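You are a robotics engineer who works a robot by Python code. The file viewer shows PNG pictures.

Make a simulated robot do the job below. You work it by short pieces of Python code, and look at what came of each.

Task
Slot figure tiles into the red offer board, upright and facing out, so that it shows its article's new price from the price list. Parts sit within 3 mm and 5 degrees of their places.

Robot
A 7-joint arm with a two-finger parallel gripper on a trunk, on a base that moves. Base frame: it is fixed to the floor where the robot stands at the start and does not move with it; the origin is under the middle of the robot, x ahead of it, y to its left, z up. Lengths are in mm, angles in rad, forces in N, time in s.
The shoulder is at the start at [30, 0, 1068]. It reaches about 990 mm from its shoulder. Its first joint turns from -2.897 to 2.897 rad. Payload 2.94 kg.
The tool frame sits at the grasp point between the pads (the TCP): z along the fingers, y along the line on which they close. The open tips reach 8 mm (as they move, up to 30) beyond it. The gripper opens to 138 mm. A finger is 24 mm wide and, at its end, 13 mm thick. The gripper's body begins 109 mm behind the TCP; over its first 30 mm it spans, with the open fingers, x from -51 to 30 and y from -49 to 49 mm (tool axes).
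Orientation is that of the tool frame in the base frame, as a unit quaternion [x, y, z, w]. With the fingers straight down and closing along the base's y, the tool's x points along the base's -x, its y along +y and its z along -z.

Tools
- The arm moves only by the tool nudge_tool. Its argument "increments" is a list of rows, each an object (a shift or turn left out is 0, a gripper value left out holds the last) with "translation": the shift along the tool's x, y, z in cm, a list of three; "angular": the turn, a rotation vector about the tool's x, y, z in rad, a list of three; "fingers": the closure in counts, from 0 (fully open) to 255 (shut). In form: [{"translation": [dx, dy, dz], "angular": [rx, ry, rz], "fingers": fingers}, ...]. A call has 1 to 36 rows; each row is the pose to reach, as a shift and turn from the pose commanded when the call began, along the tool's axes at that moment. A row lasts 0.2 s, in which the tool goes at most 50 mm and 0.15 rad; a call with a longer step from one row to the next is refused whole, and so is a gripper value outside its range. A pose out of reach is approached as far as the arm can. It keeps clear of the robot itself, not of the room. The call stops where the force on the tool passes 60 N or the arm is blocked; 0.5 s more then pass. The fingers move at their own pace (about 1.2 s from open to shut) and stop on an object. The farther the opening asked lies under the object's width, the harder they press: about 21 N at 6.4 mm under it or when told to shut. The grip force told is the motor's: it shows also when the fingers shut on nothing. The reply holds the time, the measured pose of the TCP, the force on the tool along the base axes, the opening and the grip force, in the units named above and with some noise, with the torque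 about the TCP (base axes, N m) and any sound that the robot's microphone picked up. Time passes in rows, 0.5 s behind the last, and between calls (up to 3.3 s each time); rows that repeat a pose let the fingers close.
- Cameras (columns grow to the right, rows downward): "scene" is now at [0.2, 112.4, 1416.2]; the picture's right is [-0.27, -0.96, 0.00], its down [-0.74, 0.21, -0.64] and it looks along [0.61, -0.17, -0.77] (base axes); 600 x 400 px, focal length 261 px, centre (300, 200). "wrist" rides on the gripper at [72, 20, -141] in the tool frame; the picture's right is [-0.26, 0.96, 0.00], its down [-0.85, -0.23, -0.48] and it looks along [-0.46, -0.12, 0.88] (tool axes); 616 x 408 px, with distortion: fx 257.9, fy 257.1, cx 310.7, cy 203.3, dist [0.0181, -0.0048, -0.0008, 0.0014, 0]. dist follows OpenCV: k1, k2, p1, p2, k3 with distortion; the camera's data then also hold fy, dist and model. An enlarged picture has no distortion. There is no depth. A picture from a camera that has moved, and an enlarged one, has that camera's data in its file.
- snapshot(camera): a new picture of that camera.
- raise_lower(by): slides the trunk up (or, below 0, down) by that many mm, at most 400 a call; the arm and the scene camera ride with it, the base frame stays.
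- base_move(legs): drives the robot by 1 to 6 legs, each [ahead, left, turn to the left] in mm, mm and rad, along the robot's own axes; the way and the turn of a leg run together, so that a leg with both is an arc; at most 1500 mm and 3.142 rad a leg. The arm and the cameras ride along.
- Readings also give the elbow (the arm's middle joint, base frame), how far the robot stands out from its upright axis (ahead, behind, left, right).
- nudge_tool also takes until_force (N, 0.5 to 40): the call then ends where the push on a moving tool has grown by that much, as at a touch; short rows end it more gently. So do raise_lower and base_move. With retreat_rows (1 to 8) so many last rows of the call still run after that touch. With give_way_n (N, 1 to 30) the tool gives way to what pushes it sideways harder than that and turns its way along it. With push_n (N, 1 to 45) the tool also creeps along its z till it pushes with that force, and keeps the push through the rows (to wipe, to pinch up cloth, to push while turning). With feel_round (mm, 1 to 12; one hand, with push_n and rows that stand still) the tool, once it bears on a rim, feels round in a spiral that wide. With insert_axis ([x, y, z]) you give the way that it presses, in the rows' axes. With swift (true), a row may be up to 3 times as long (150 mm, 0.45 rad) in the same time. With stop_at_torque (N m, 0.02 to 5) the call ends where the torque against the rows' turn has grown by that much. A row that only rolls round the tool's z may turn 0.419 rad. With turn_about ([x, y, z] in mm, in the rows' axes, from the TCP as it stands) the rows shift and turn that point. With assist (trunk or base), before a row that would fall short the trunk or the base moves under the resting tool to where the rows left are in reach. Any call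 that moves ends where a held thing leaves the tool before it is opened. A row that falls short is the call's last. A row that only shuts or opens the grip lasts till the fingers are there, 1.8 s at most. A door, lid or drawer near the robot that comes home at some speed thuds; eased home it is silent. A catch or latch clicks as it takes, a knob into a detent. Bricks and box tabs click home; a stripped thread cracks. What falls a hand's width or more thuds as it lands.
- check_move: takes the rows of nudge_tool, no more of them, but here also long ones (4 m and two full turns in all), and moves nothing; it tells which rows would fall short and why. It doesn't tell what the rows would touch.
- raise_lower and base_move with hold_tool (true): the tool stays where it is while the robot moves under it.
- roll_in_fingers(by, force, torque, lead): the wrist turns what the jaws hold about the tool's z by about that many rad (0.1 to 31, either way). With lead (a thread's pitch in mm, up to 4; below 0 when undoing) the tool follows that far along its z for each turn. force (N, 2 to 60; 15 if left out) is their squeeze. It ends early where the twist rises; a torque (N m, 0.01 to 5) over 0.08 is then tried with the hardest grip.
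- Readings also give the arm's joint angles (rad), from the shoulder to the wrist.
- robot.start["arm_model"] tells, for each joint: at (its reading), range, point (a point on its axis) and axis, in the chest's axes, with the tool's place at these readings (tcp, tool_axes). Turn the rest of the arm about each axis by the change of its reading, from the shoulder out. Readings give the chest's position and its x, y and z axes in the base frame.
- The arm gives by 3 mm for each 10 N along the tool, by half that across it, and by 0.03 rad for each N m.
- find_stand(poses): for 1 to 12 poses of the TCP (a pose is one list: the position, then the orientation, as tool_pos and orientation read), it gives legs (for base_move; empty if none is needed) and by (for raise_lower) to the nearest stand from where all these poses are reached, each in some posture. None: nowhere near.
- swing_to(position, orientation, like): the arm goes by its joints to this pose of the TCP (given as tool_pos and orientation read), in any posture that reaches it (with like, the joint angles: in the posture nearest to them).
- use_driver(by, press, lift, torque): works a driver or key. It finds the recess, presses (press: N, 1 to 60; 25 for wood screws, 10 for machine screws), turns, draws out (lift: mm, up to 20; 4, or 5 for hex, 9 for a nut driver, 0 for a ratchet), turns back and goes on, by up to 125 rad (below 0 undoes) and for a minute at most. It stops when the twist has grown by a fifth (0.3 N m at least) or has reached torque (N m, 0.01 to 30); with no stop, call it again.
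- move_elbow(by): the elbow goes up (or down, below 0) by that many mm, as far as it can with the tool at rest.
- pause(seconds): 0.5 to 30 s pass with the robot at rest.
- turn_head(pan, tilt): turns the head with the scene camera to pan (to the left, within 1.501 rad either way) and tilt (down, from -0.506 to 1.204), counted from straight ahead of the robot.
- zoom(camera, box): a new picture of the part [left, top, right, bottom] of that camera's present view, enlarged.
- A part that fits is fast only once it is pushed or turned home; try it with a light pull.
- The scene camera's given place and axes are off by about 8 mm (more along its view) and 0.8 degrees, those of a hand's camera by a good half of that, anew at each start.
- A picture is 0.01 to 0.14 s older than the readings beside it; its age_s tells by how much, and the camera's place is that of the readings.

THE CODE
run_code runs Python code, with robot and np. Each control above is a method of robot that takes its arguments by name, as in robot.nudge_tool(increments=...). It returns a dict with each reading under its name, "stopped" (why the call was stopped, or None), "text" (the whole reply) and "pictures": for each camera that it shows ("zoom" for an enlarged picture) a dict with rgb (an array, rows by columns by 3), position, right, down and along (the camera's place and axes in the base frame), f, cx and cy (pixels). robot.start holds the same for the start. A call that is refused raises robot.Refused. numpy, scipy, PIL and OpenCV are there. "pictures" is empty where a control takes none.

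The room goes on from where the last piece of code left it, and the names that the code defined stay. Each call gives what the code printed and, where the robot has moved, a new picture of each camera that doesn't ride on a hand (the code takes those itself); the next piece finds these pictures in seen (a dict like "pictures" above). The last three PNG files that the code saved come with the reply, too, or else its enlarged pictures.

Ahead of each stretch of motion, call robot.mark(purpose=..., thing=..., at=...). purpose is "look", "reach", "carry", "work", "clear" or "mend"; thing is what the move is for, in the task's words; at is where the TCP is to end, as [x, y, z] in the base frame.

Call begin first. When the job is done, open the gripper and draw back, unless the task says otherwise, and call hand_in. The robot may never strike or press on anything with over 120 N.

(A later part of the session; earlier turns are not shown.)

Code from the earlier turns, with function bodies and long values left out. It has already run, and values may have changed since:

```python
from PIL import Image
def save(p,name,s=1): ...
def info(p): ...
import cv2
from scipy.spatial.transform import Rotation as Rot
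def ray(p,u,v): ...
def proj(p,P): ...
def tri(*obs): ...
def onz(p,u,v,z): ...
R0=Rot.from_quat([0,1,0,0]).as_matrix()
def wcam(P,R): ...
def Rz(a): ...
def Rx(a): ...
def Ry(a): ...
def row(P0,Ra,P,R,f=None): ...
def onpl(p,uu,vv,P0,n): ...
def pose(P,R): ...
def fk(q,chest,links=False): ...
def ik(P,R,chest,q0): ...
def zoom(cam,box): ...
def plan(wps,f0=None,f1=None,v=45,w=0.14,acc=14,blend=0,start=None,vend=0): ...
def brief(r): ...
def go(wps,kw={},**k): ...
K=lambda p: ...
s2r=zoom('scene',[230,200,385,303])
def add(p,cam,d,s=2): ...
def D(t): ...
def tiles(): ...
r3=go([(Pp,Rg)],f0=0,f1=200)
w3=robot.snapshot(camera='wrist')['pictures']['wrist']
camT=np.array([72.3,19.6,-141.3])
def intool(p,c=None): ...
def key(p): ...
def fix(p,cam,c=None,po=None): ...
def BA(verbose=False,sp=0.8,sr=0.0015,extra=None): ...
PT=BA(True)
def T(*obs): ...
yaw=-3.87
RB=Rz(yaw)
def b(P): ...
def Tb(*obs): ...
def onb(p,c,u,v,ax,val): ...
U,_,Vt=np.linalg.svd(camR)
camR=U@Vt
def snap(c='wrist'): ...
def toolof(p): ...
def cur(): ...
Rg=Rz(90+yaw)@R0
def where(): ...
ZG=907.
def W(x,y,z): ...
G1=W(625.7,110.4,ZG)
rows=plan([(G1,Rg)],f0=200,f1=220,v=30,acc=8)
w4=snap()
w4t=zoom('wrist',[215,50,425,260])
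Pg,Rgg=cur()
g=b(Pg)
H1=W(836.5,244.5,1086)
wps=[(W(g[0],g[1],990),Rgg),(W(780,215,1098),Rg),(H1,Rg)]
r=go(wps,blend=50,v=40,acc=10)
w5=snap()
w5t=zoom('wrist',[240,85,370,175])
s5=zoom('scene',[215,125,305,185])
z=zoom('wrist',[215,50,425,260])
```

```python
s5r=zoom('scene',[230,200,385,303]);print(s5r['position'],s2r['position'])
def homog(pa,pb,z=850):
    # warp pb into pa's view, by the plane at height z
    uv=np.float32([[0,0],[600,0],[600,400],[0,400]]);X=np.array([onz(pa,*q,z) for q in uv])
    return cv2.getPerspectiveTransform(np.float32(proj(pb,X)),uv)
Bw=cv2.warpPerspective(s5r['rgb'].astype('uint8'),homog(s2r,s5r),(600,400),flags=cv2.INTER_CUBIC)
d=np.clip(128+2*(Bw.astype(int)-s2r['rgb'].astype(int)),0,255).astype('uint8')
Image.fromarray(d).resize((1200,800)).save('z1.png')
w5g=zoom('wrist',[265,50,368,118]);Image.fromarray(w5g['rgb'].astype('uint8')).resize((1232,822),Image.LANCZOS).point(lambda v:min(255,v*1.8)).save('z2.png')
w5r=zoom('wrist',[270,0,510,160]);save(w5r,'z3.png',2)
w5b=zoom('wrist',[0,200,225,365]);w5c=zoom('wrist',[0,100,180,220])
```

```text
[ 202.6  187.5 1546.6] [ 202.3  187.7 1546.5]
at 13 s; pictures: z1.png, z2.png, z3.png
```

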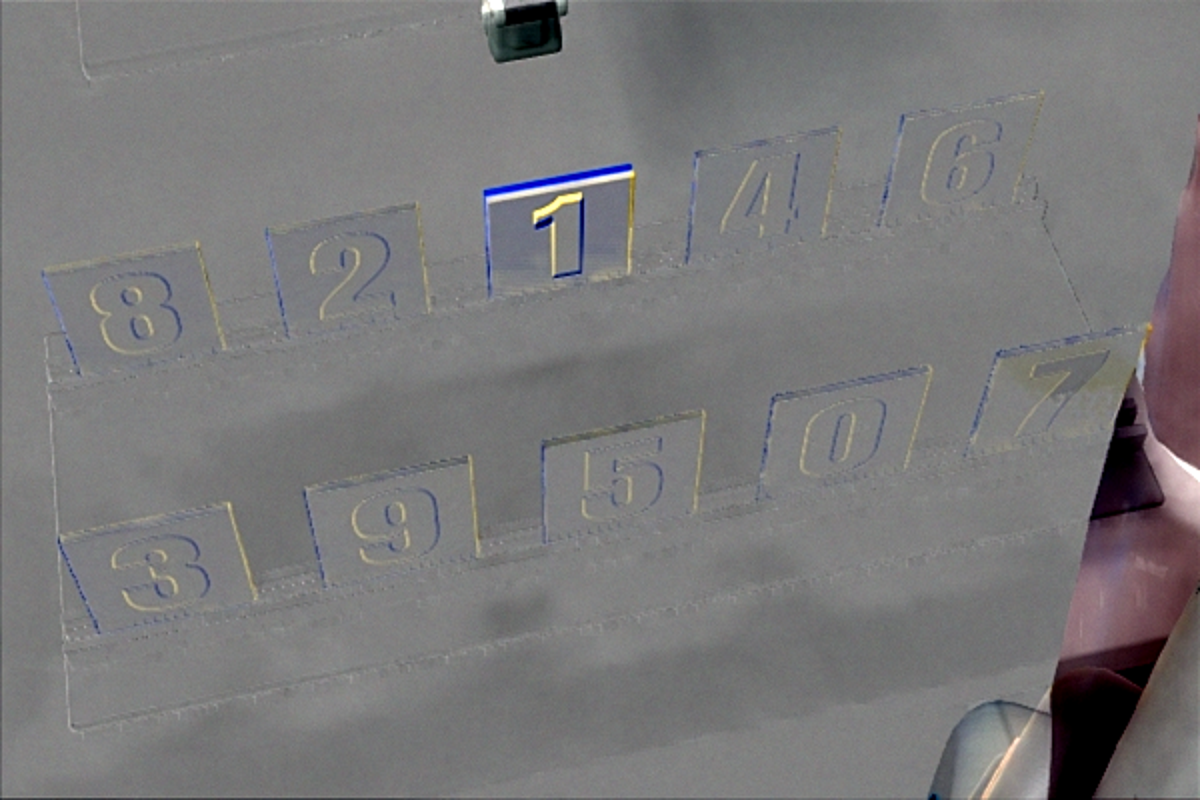

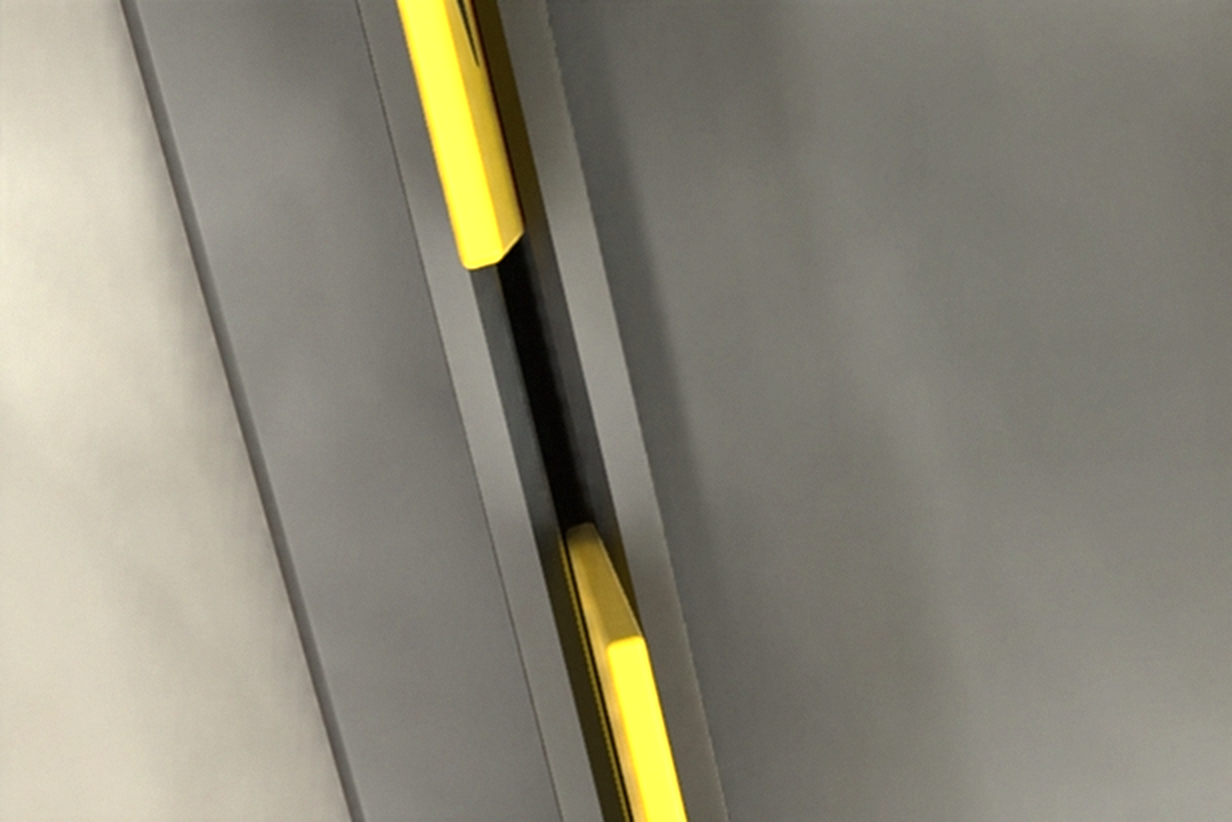

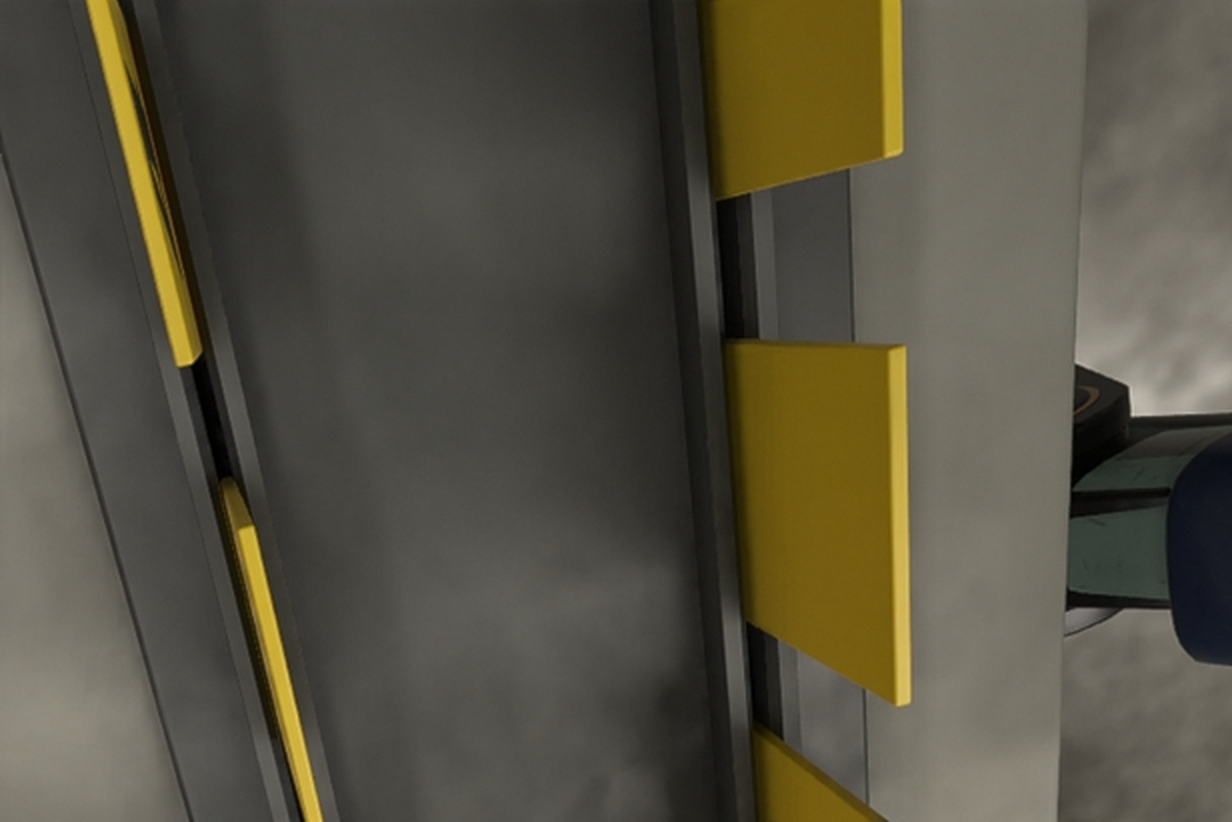

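```python
save(w5b,'z1.png',2);save(w5c,'z2.png',2)
for i in range(3):
    q=robot.snapshot(camera='wrist');print([k for k in q],q['pictures']['wrist']['position'],q['pictures']['wrist']['age_s'])
```

```text
['stopped', 'text', 'taken', 'pictures'] [ 625.     6.7 1133.9] 0.033
['stopped', 'text', 'taken', 'pictures'] [ 625.     6.7 1133.9] 0.033
['stopped', 'text', 'taken', 'pictures'] [ 625.     6.7 1133.9] 0.033
at 13 s; pictures: z1.png, z2.png
```

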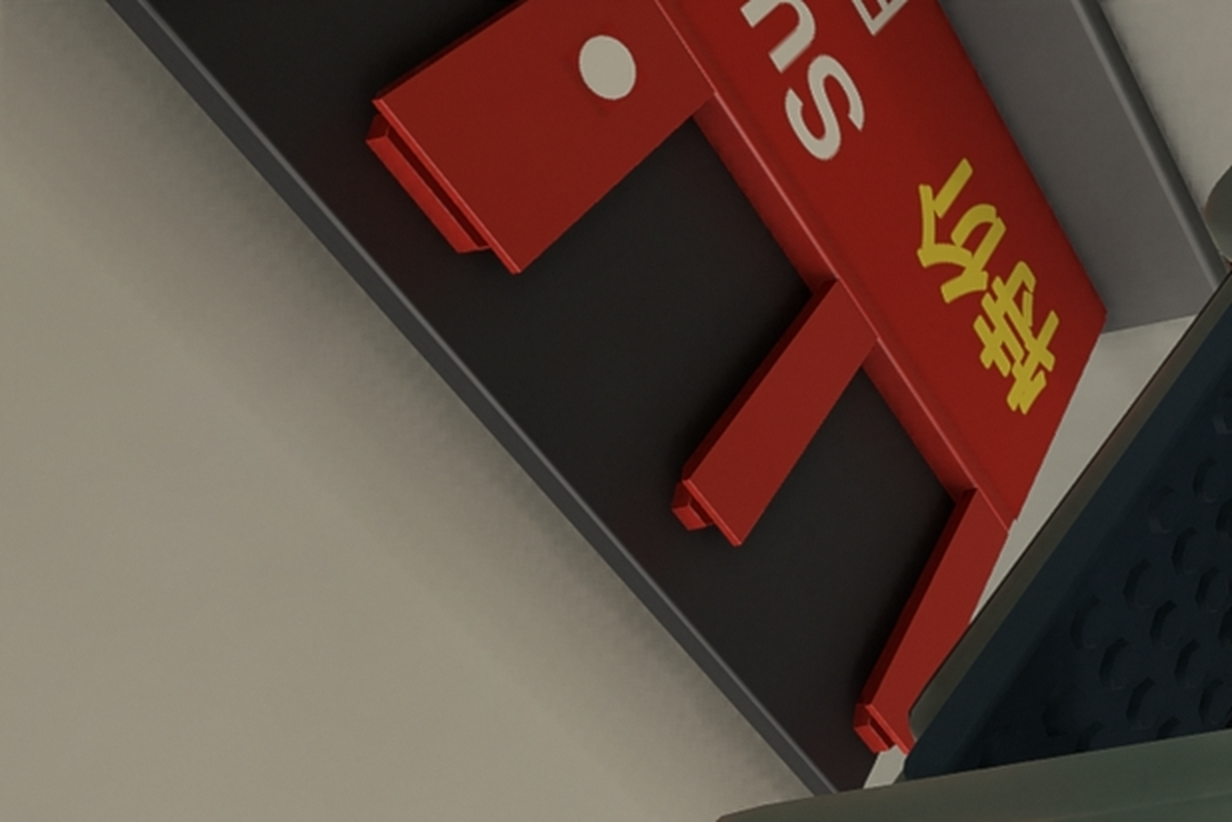

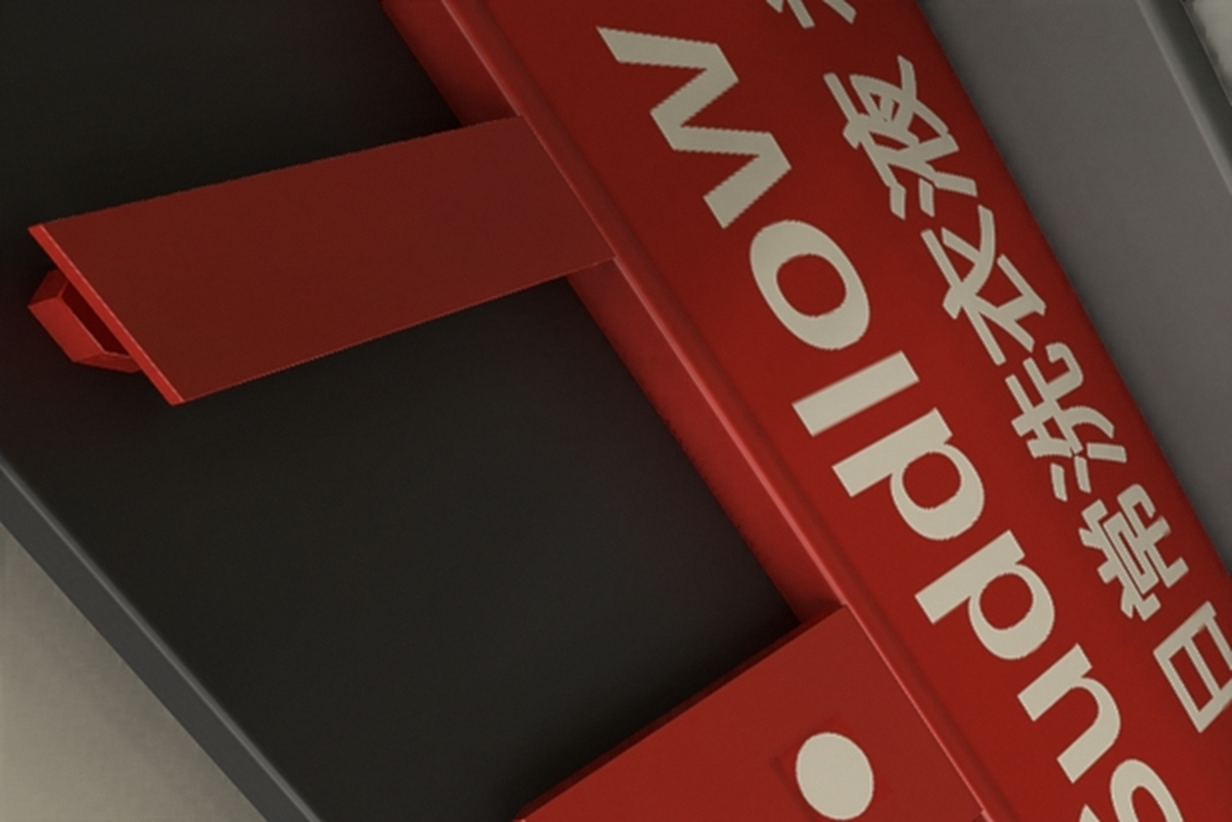

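```python
add(w5r,'w',D('4L(186,365) 0L(893,154) 5R(899,347) 5L(903,705)'))
add(w5,'w',D('9R(892,328) 9L(893,428) 3R(894,467) 3L(896,544)'))
add(w5b,'w',D('d(381,99) e(522,271) f(690,480) g(744,544) h(869,703) dot(607,67) e0(716,95) f0(836,279) g0(877,341) h0(975,489)'))
add(w5c,'w',D('b(41,224) c(186,401) b0(522,116) c0(614,260) d0(844,605) dot(834,776)'))
import time;t=time.time()
PT=BA(True,sp=1.0);print(time.time()-t)
for k in 'TL h g f e d c b a TR dot h0 g0 f0 e0 d0 c0 b0 1L 1R 4L 6L 6R 9L 9R 0L 0R'.split():print(k,b(PT[k]))
print('1R',onb(w5t,'w',729,168,2,PT['1R'][2]),'1L',onb(w5t,'w',861,734,2,PT['1R'][2]))
def truetool(p):
    P,R=toolof(fix(p,'w',np.zeros(6)));return b(P),np.degrees(b(Rot.from_matrix(R@Rg.T).as_rotvec()))
for p in (w3,w4,w5):print(truetool(p))
print(b(r3['tool_pos']),b([633.1,65.5,907.9]),b(r['tool_pos']))
```

```text
s [ 202.3  187.7 1546.5] 1011 rms 0.25 worst 9L 0.5 [-0.15 -0.12 -0.12 -0.02  0.    0.04]
s [   0.2  112.4 1416.2] 979 rms 0.25 worst 4R 0.6 [ 0.28 -0.49 -0.27 -0.04 -0.03  0.02]
w [ 459.3  344.7 1424. ] 727 rms 0.28 worst 3R 0.7 [ 0.89 -0.12  0.06  0.03  0.09 -0.02]
s [   0.2  112.4 1416.2] 1205 rms 0.38 worst e 0.9 [ 0.28 -0.49 -0.27 -0.04 -0.03  0.02]
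s [ 204.5  188.5 1546.4] 1306 rms 0.6 worst c0 1.2 [-0.15  0.71  0.38  0.06  0.02 -0.05]
w [ 459.3  344.7 1424. ] 1058 rms 0.61 worst TL 1.7 [ 0.89 -0.12  0.06  0.03  0.09 -0.02]
w [ 701.2  170.9 1336.8] 1558 rms 0.3 worst h 0.5 [-0.32 -0.3   0.47 -0.02 -0.05  0.  ]
w [ 701.2  170.9 1336.8] 258 rms 0.47 worst sFR 1.0 [-0.32 -0.3   0.47 -0.02 -0.05  0.  ]
w [ 459.3  344.7 1424. ] 258 rms 0.32 worst sNL 0.7 [ 0.89 -0.12  0.06  0.03  0.09 -0.02]
w [ 254.5  271.2 1295.2] 258 rms 0.35 worst sNR 0.6 [-0.44  0.14  0.23 -0.01 -0.03  0.  ]
s [ 204.5  188.5 1546.4] 261 rms 0.22 worst sNR 0.4 [-0.15  0.71  0.38  0.06  0.02 -0.05]
s [   0.2  112.4 1416.2] 261 rms 0.39 worst sNR 0.9 [ 0.28 -0.49 -0.27 -0.04 -0.03  0.02]
w [ 602.6   -4.8 1125.5] 666 rms 0.26 worst 5R 0.5 [-0.34 -0.19 -0.85 -0.05 -0.17  0.01]
w [ 602.6   -4.8 1125.5] 662 rms 0.19 worst 2L 0.6 [-0.34 -0.19 -0.85 -0.05 -0.17  0.01]
w [ 602.6   -4.8 1125.5] 662 rms 0.37 worst c 0.8 [-0.34 -0.19 -0.85 -0.05 -0.17  0.01]
w [ 609.4   -3.2 1050.6] 506 rms 0.03 worst 4L 0.0 [ 1.1  -0.42  0.49  0.01  0.03 -0.02]
w [ 609.4   -3.2 1050.6] 258 rms 0.45 worst 5L 0.8 [ 1.1  -0.42  0.49  0.01  0.03 -0.02]
w [ 625.     6.7 1133.9] 666 rms 0.26 worst 0L 0.5 [-0.29  0.52 -0.84  0.03  0.1   0.  ]
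w [ 625.     6.7 1133.9] 258 rms 0.19 worst 9R 0.3 [-0.29  0.52 -0.84  0.03  0.1   0.  ]
w [ 625.     6.7 1133.9] 643 rms 0.44 worst h0 1.1 [-0.29  0.52 -0.84  0.03  0.1   0.  ]
w [ 625.     6.7 1133.9] 884 rms 0.48 worst c 1.0 [-0.29  0.52 -0.84  0.03  0.1   0.  ]
scene [-0.79  2.59 -1.48 -0.   -0.49  0.38] [1.59 1.68 1.93 0.11 0.12 0.12]
wrist [ 4.65  0.86  0.77 -0.33 -0.12 -0.38] [0.46 0.64 1.4  0.09 0.11 0.1 ]
finger [11.71 28.3   7.69] pt sd [0.94 0.9  1.75] cost 113.07269852361223
3.484788179397583
TL [831.59 290.36 957.95]
h [831.61 271.87 958.15]
g [830.85 219.14 958.32]
f [830.57 199.88 958.71]
e [831.96 147.47 957.42]
d [830.96 110.09 958.4 ]
c [832.15  57.13 957.54]
b [831.25  38.   958.2 ]
a [831.29 -14.64 958.56]
TR [831.93 -69.48 957.72]
dot [830.46 128.48 918.54]
h0 [830.55 271.51 899.25]
g0 [830.43 219.   899.55]
f0 [830.46 199.52 899.78]
e0 [830.14 147.08 899.66]
d0 [829.39 109.77 900.6 ]
c0 [829.35  57.24 900.88]
b0 [827.35  38.36 902.74]
1L [626.6  139.93 894.07]
1R [626.06  81.5  894.1 ]
4L [626.71  55.2  894.09]
6L [626.26 -29.75 894.39]
6R [626.68 -88.62 893.42]
9L [516.58 225.15 894.37]
9R [516.42 166.5  894.32]
0L [516.72  55.08 894.74]
0R [516.48  -3.64 894.15]
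1R [623.26  81.4  894.1 ] 1L [623.45 140.37 894.1 ]
(array([623.1 , 108.01, 985.35]), array([ 0.29, -0.36, -0.71]))
(array([626.92, 109.88, 908.43]), array([-0.23, -0.16,  0.16]))
(array([643.1 , 120.31, 993.17]), array([-0.36, -0.09,  0.12]))
[624.22 106.77 984.7 ] [627.24 108.08 907.9 ] [643.   118.07 993.  ]
at 13 s; pictures: none, as the robot has not moved
```

```python
G1=W(626.2,110.9,904.5)
robot.mark(purpose='mend',thing='figure tile 1',at=G1.tolist())
rows=plan([(W(625,110.9,950),Rg),(G1,Rg)],f1=212,v=25,acc=8,blend=20)
rows+= [dict(rows[-1],fingers=255)]*2
r=robot.nudge_tool(increments=rows);brief(r);where()
w6=snap();w6t=zoom('wrist',[255,115,358,205]);save(w6t,'z1.png',2)
print(onb(w6,'w',557,208,2,894.1))
```

```text
{'stopped': None, 'time': 15.5, 'tool_pos': [631.7, 65.4, 905.2], 'orientation': [-0.684, 0.729, 0.0, 0.002], 'wrist_force': [-0.5, 0.0, -0.1], 'ft_torque': [0.02, 0.01, 0.02], 'opening': 2.6, 'grip_force': 18.0, 'joint angles': [0.784, 0.829, 0.918, 2.143, -1.066, 0.733, -0.637], 'chest position': [203.0, 75.9, 1198.5]} {'mean force': [0.17, 0.26, -0.15], "joints allow a turn about the tool's z of": [5.585, -2.443]}
TCP board-frame [626.99 110.62 906.18] rot err deg (board axes) [ 0.12 -0.11  0.16]
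[626.71  55.54 894.1 ]
at 16 s; pictures: scene, z1.png
```

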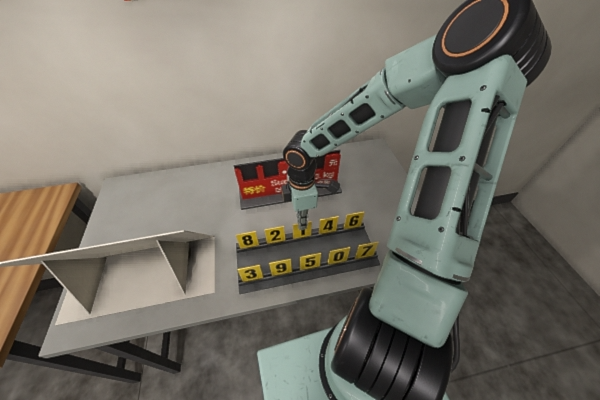

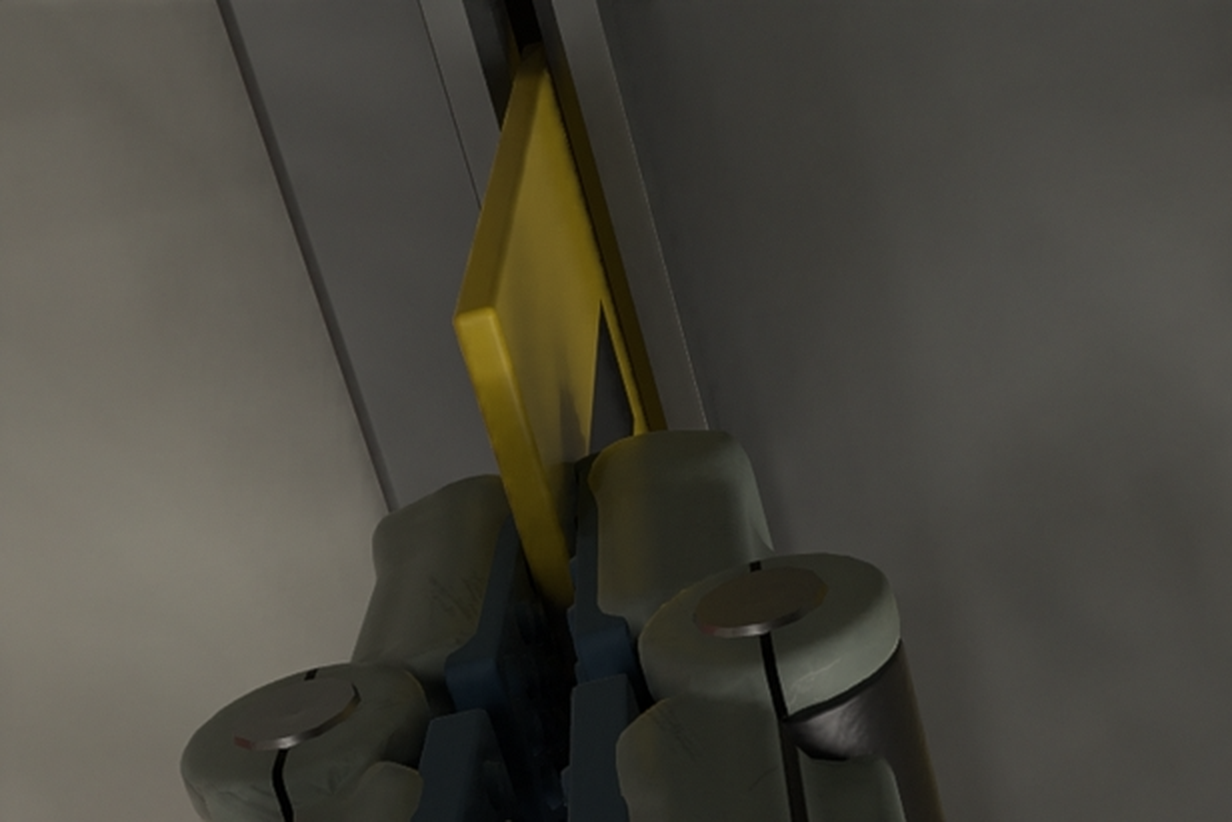

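```python
robot.mark(purpose='mend',thing='figure tile 1',at=(G1+[0,0,11]).tolist())
r=robot.nudge_tool(increments=[{'translation':[0,0,-z/10]} for z in (2,5,8,10)],until_force=8);brief(r);where()
w7t=zoom('wrist',[255,115,358,205]);save(w7t,'z1.png',2)
```

```text
{'stopped': None, 'time': 16.7, 'tool_pos': [631.7, 68.1, 915.6], 'orientation': [-0.684, 0.729, 0.0, 0.002], 'wrist_force': [0.2, 0.0, -0.2], 'ft_torque': [-0.03, -0.03, 0.04], 'opening': 2.6, 'grip_force': 18.0, 'joint angles': [0.799, 0.812, 0.941, 2.145, -1.038, 0.747, -0.656], 'chest position': [203.0, 75.9, 1198.5]} {"joints allow a turn about the tool's z of": [5.585, -2.443]}
TCP board-frame [626.59 110.65 914.88] rot err deg (board axes) [0.14 0.   0.34]
at 17 s; pictures: scene, z1.png
```

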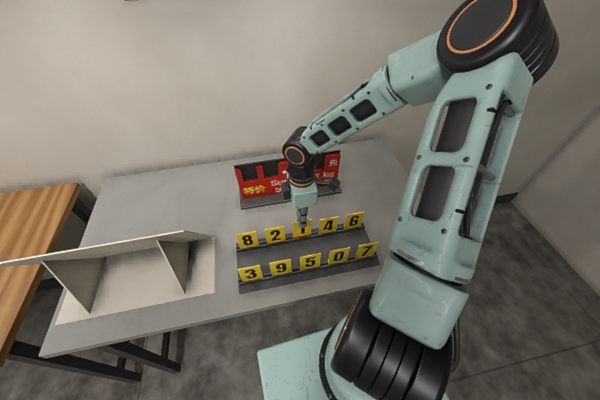

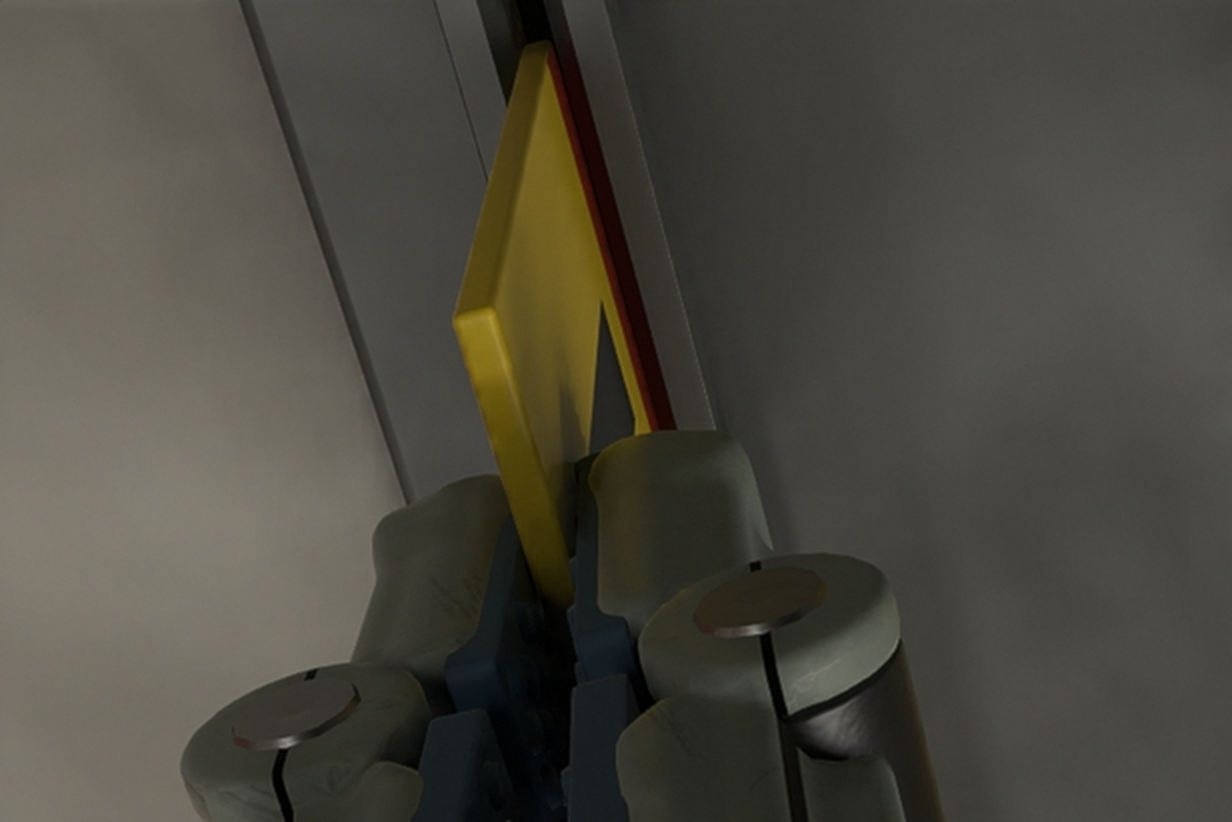

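```python
Pg,Rgg=cur();g=b(Pg)
H1=W(836.5,245.3,1082)
robot.mark(purpose='carry',thing='figure tile 1',at=H1.tolist())
wps=[(W(g[0],g[1],985),Rgg),(W(780,215,1094),Rg),(H1,Rg)]
r=go(wps,blend=45,v=30,acc=6);where()
w8=snap();save(w8,'w.png',2)
w8t=zoom('wrist',[255,115,358,205]);save(w8t,'z1.png',2)
s8=zoom('scene',[215,125,305,185]);save(s8,'z2.png',2)
```

```text
{'stopped': None, 'time': 20.3, 'tool_pos': [850.0, 187.3, 1081.9], 'orientation': [-0.68, 0.733, 0.002, 0.0], 'wrist_force': [0.4, 0.6, 0.1], 'ft_torque': [0.0, 0.04, 0.06], 'opening': 2.6, 'grip_force': 17.9, 'joint angles': [0.269, 1.005, 1.007, 1.056, -0.801, 1.443, -0.932], 'chest position': [202.9, 75.8, 1198.3]} {"joints allow a turn about the tool's z of": [4.363, -2.094]}
TCP board-frame [ 834.76  244.49 1081.57] rot err deg (board axes) [ 0.11  0.19 -0.31]
at 20 s; pictures: scene, w.png, z1.png, z2.png
```

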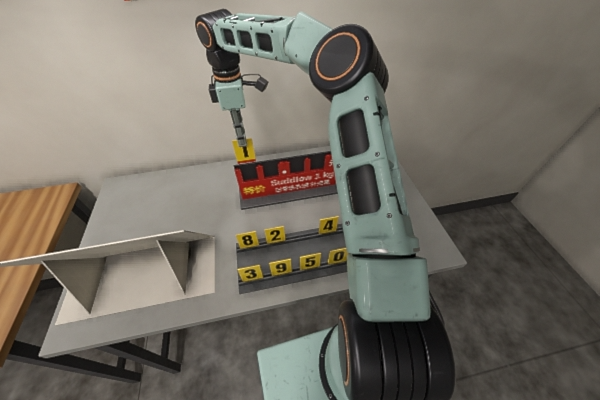

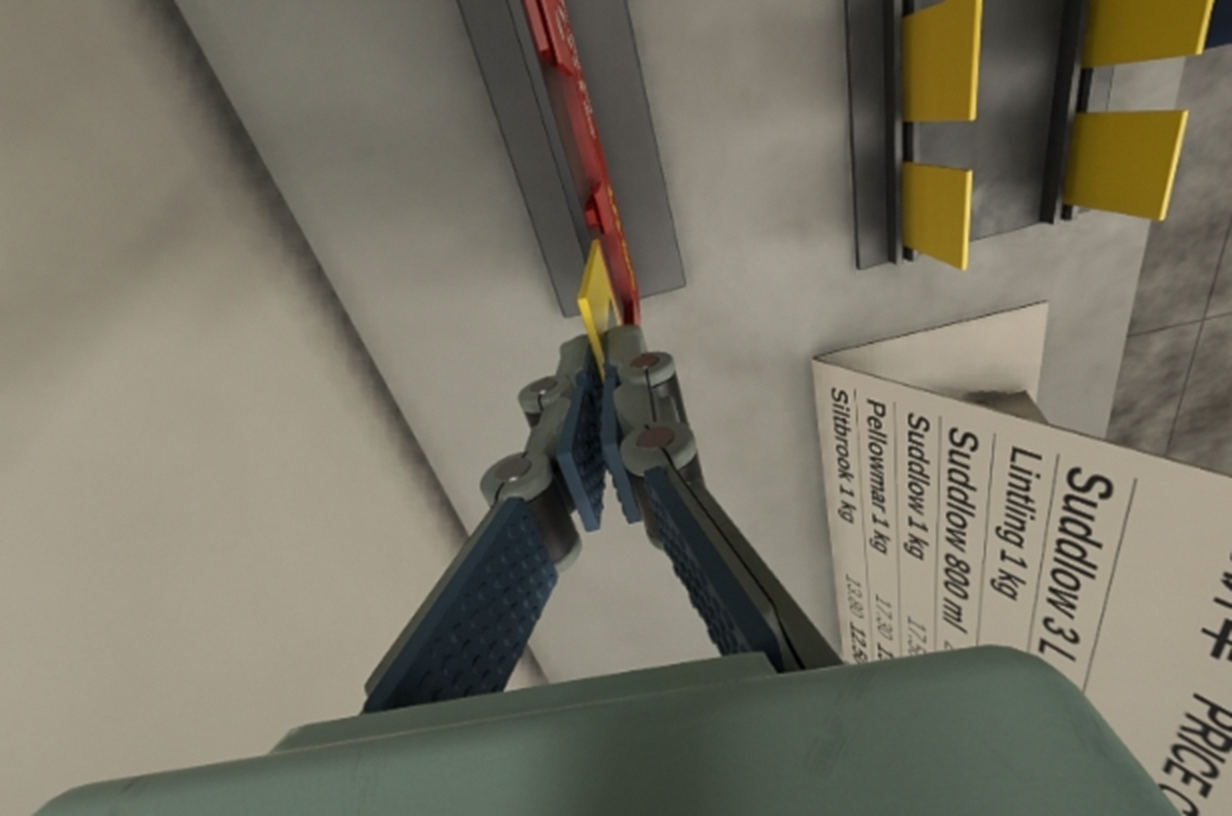

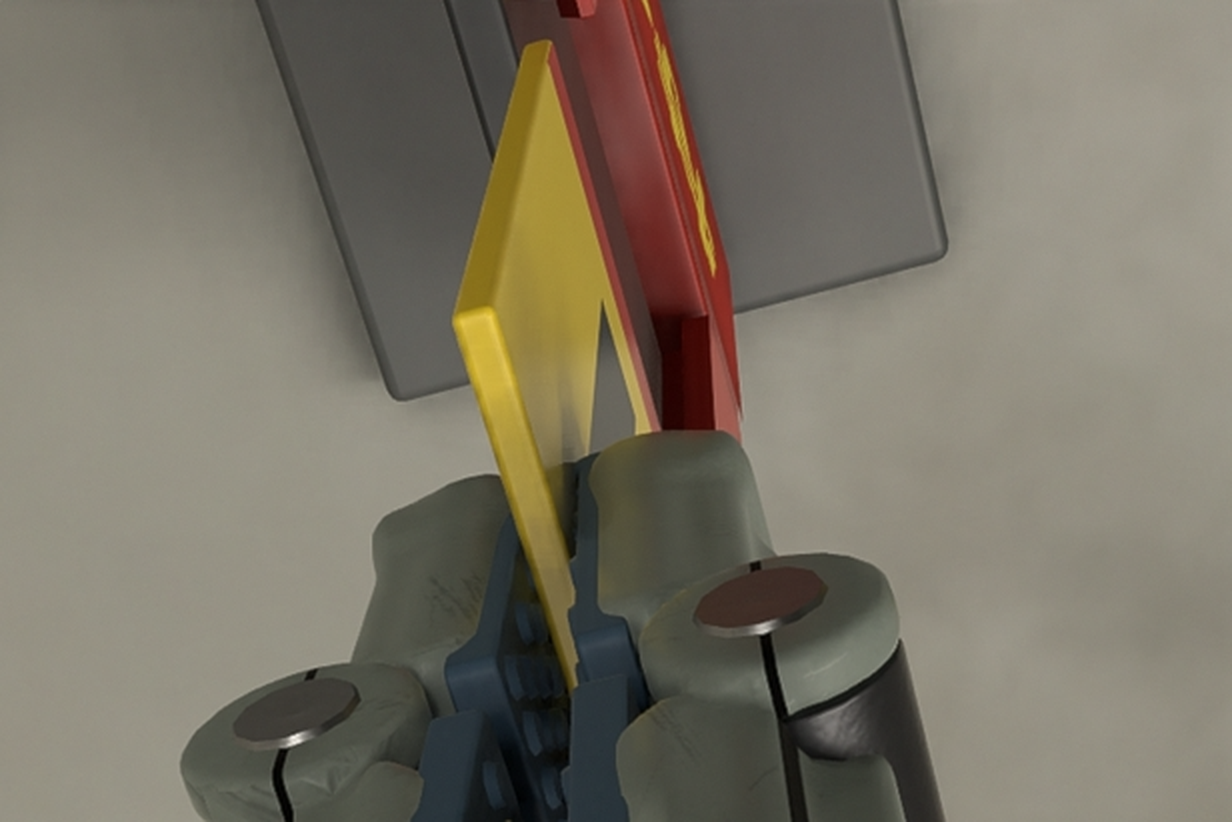

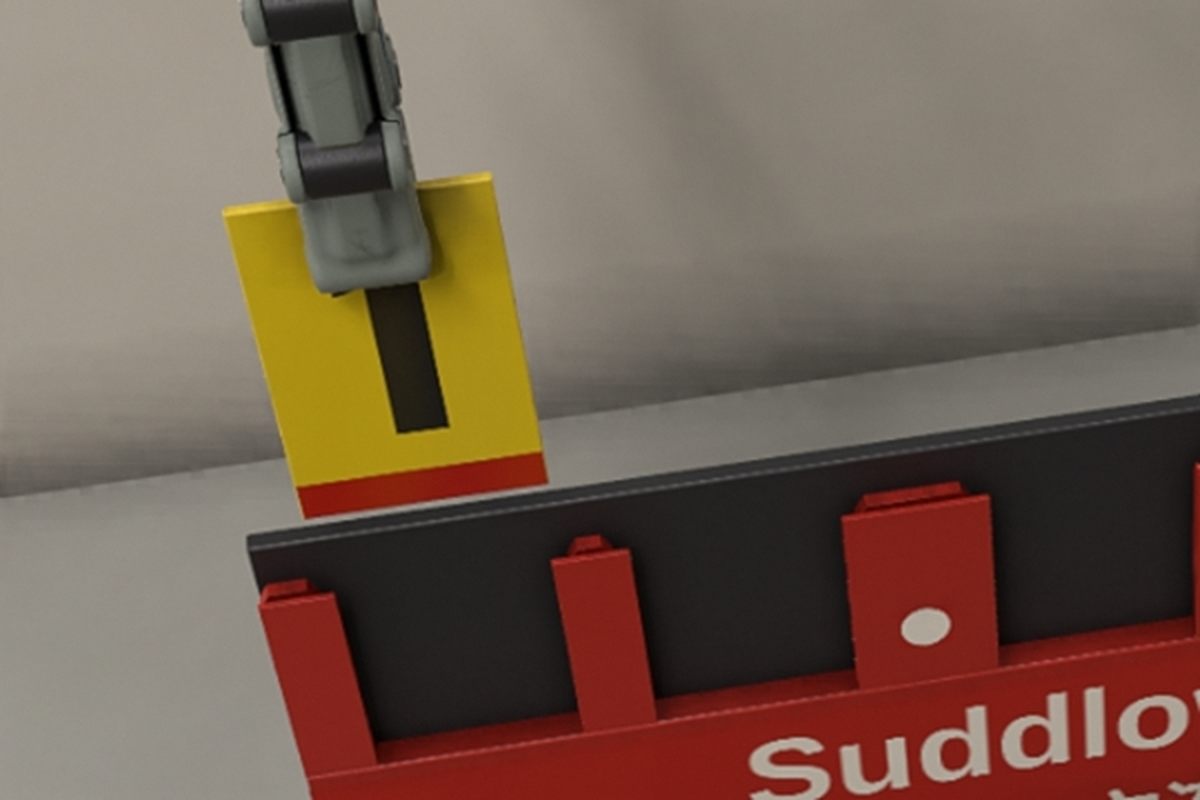

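```python
w8p=zoom('wrist',[262,80,337,130]);save(w8p,'z1.png',2)
w8q=zoom('wrist',[240,0,315,50]);save(w8q,'z2.png',2)
print('tile BR',Tb((w8t,'w',540,42),(s8,'s',548,482)),'TR',Tb((w8t,'w',475,316),(s8,'s',492,176)))
for nm,q in dict(BL=(304,519),BR=(548,484),TL=(223,216),TR=(493,180)).items():print(nm,onb(s8,'s',*q,0,834))
for nm,q in dict(h=(335,595),g=(552,563),f=(630,551),h0=(378,765),g0=(585,733)).items():print(nm,onb(s8,'s',*q,0,831))
```

```text
tile BR (array([834.37, 215.89, 981.18]), [0.5, 0.5]) TR (array([ 834.84,  215.99, 1070.77]), [0.2, 0.2])
BL [834.   274.71 981.3 ]
BR [834.   216.44 981.02]
TL [ 834.    275.1  1070.56]
TR [ 834.    216.06 1070.36]
h [831.   271.79 958.54]
g [831.   218.94 958.37]
f [831.   199.73 958.47]
h0 [831.   271.99 898.6 ]
g0 [831.   218.77 898.49]
at 20 s; pictures: z1.png, z2.png
```

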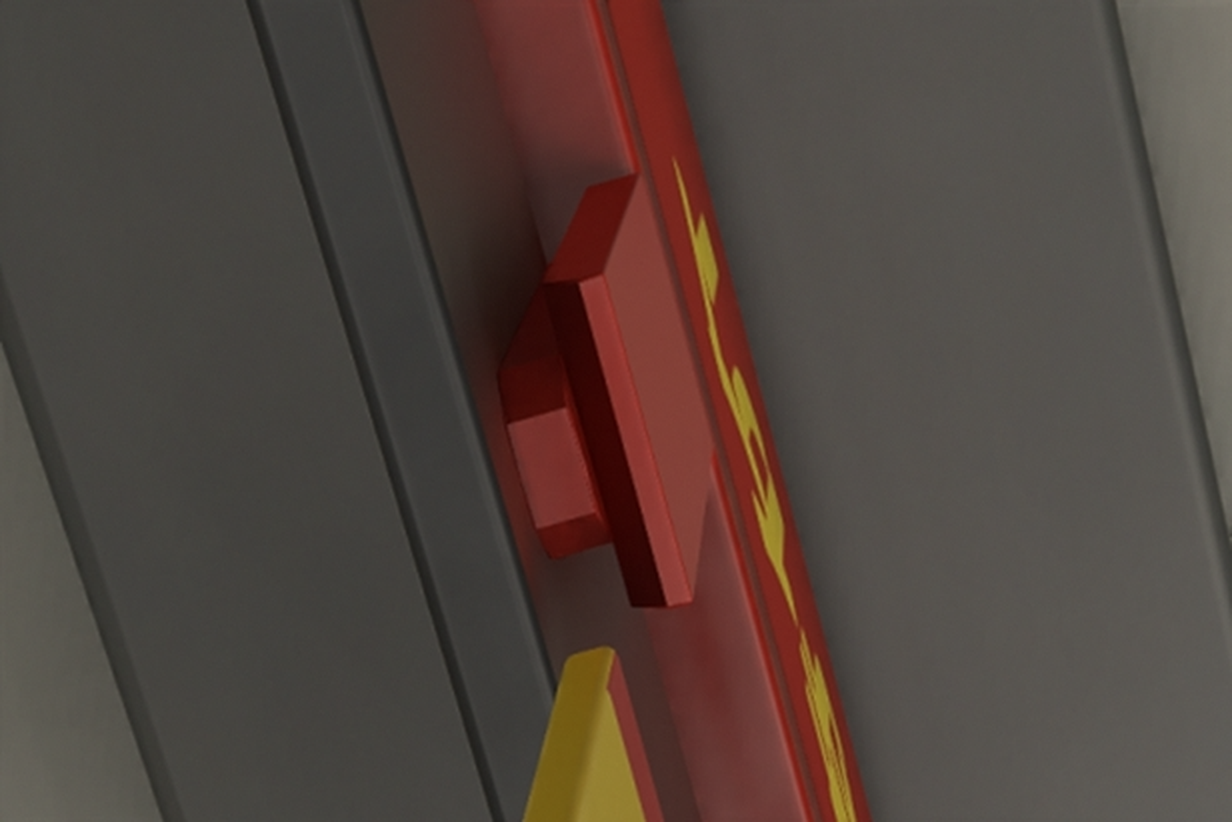

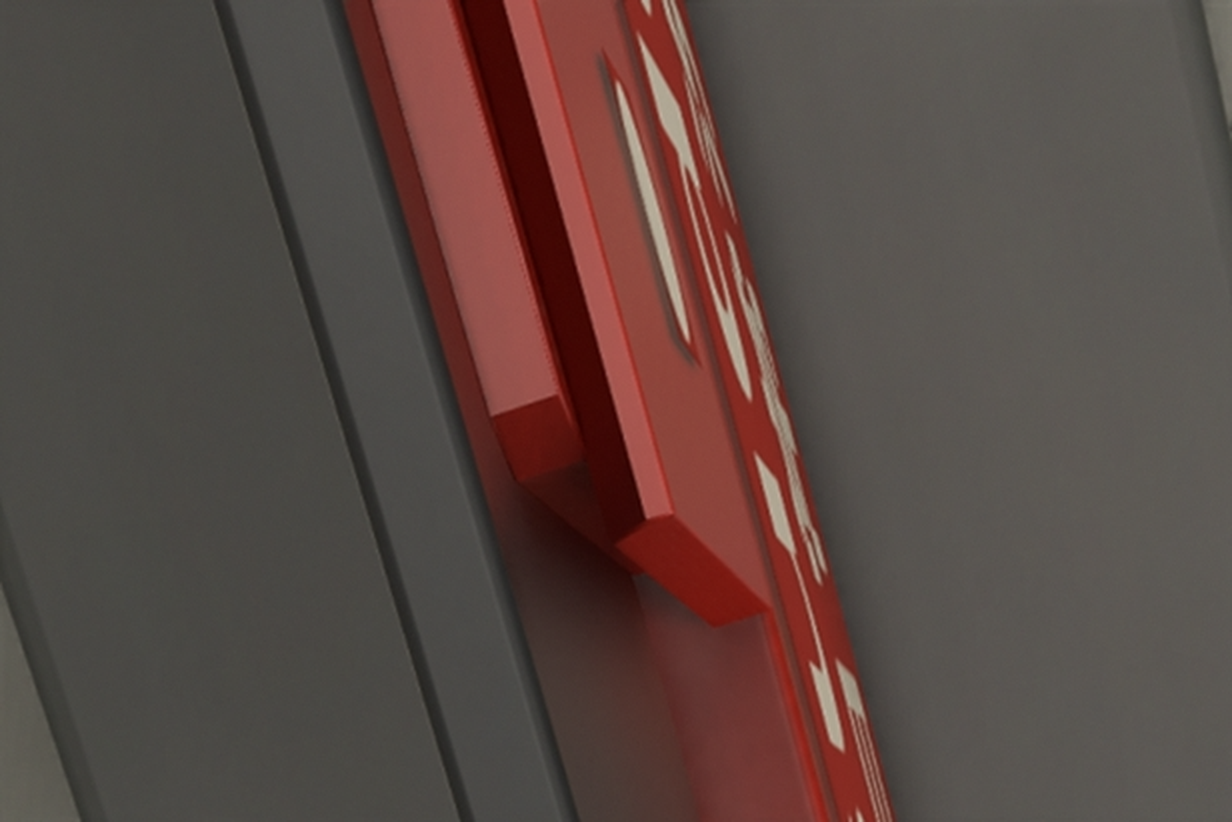

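```python
for nm,q,z in [('f',(603,277),958.3),('g',(692,602),958.3),('sp back r',(508,424),958.3),('sp front r',(565,408),958.3),('sp back l',(537,529),958.3),('sp front l',(594,513),958.3),('sp low l',(552,558),953.3),('lip in',(633,607),953.3),('back top',(545,682),968.3),('tile',(590,650),981)]:
    print(nm,onb(w8p,'w',*q,2,z))
for nm,q,z in [('e',(672,513),958.3),('sp back',(492,417),958.3),('sp front',(556,395),958.3)]:
    print(nm,onb(w8q,'w',*q,2,z))
print('tile top in tool',onz(intool(w8t),475/2,316/2,11),'bottom',onz(intool(w8p),590/2,650/2,101))
```

```text
f [830.04 199.41 958.3 ]
g [830.03 218.18 958.3 ]
sp back r [837.71 205.65 958.3 ]
sp front r [834.22 205.68 958.3 ]
sp back l [837.78 211.74 958.3 ]
sp front l [834.25 211.76 958.3 ]
sp low l [837.9 214.3 953.3]
lip in [833.95 218.34 953.3 ]
back top [838.8  218.58 968.3 ]
tile [834.52 215.39 981.  ]
e [830.06 145.98 958.3 ]
sp back [837.68 139.62 958.3 ]
sp front [834.2 139.6 958.3]
tile top in tool [28.62 -0.26 11.  ] bottom [ 29.22  -0.3  101.  ]
at 20 s; pictures: none, as the robot has not moved
```

```python
def insert(name,dx,dy,dz,dyaw=0,rot=(0,0),force=5):
    P,R=cur();R2=RB@Rot.from_rotvec(np.radians([rot[0],rot[1],dyaw])).as_matrix()@RB.T@R
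    zs=[5,11,16,20,24,29,40,52,64,dz-8,dz-4,dz-2,dz-1,dz]
    rows=[row(P,R,P+W(dx-(0.4 if z<14 else 0),dy,-z),R2) for z in zs]
    robot.mark(purpose='carry',thing=name,at=(P+W(dx,dy,-dz)).tolist())
    r=robot.nudge_tool(increments=rows,until_force=force);brief(r);where();return r
r=insert('figure tile 1',1.5,0,82.5,dyaw=0.3)
w9t=zoom('wrist',[255,115,358,205]);save(w9t,'z1.png',2)
s9=zoom('scene',[215,135,305,195]);save(s9,'z2.png',2)
```

```text
{'stopped': None, 'time': 24.6, 'tool_pos': [851.2, 184.8, 997.9], 'orientation': [-0.683, 0.73, 0.002, -0.002], 'wrist_force': [-1.9, 0.5, -0.2], 'ft_torque': [0.0, 0.08, -0.04], 'opening': 3.1, 'grip_force': 17.8, 'joint angles': [0.278, 1.1, 0.965, 1.136, -0.86, 1.304, -0.899], 'chest position': [202.2, 74.3, 1197.5]} {"joints allow a turn about the tool's z of": [4.712, -2.094]}
TCP board-frame [837.29 245.33 999.87] rot err deg (board axes) [0.12 0.22 0.06]
at 25 s; pictures: scene, z1.png, z2.png
```

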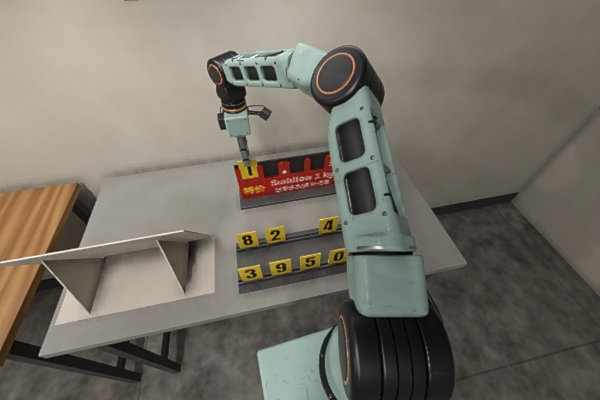

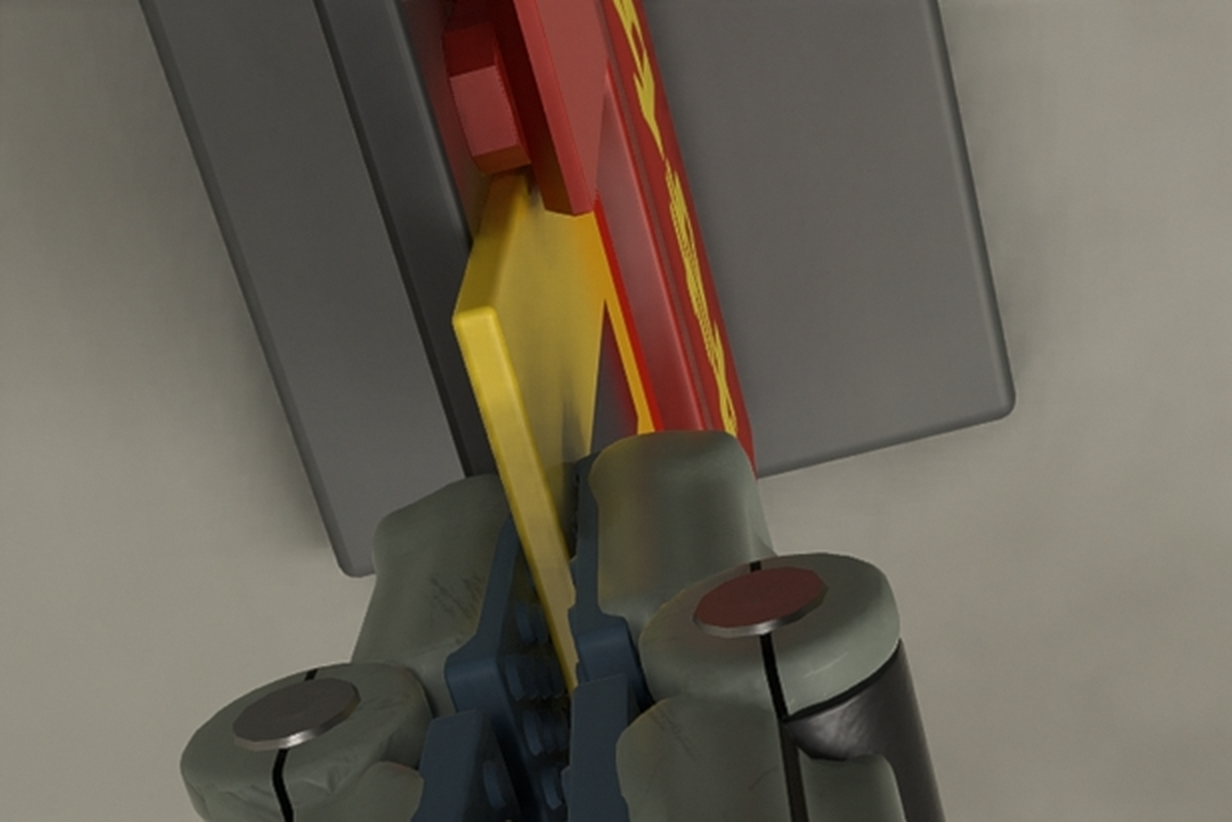

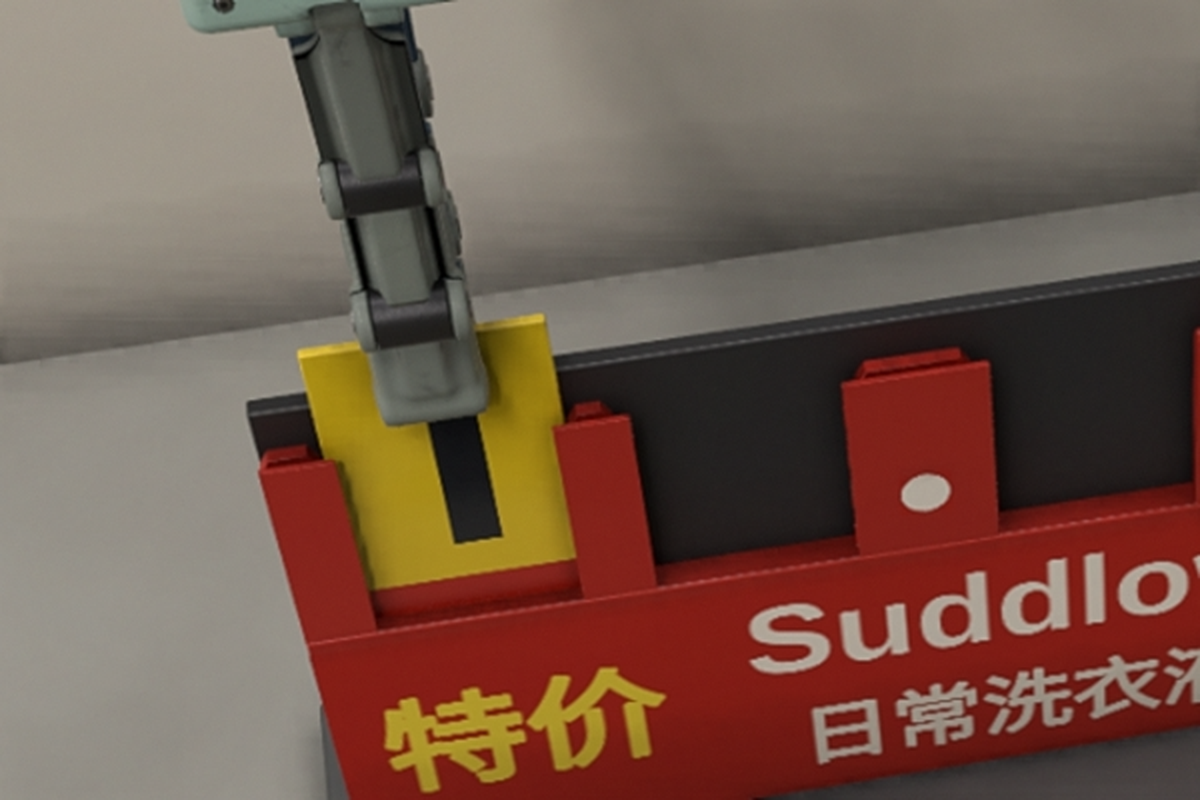

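```python
for nm,q in dict(TL=(298,356),TR=(544,321),stripeL=(371,590),stripeR=(574,559)).items():print(nm,onb(s9,'s',*q,0,835.8))
for nm,q in dict(h=(335,462),g=(554,428),h0=(378,631),g0=(585,599)).items():print(nm,onb(s9,'s',*q,0,831))
print(onb(s8,'s',297,487,0,834))
save(zoom('scene',[237,165,267,185]),'z2.png',2)
```

```text
TL [835.8  274.56 988.78]
TR [835.8  216.15 988.5 ]
stripeL [835.8  271.62 908.65]
stripeR [835.8  219.73 908.51]
h [831.   271.84 958.1 ]
g [831.   218.41 958.48]
h0 [831.   271.97 898.49]
g0 [831.   218.75 898.38]
[834.   274.41 991.41]
at 25 s; pictures: z2.png
```

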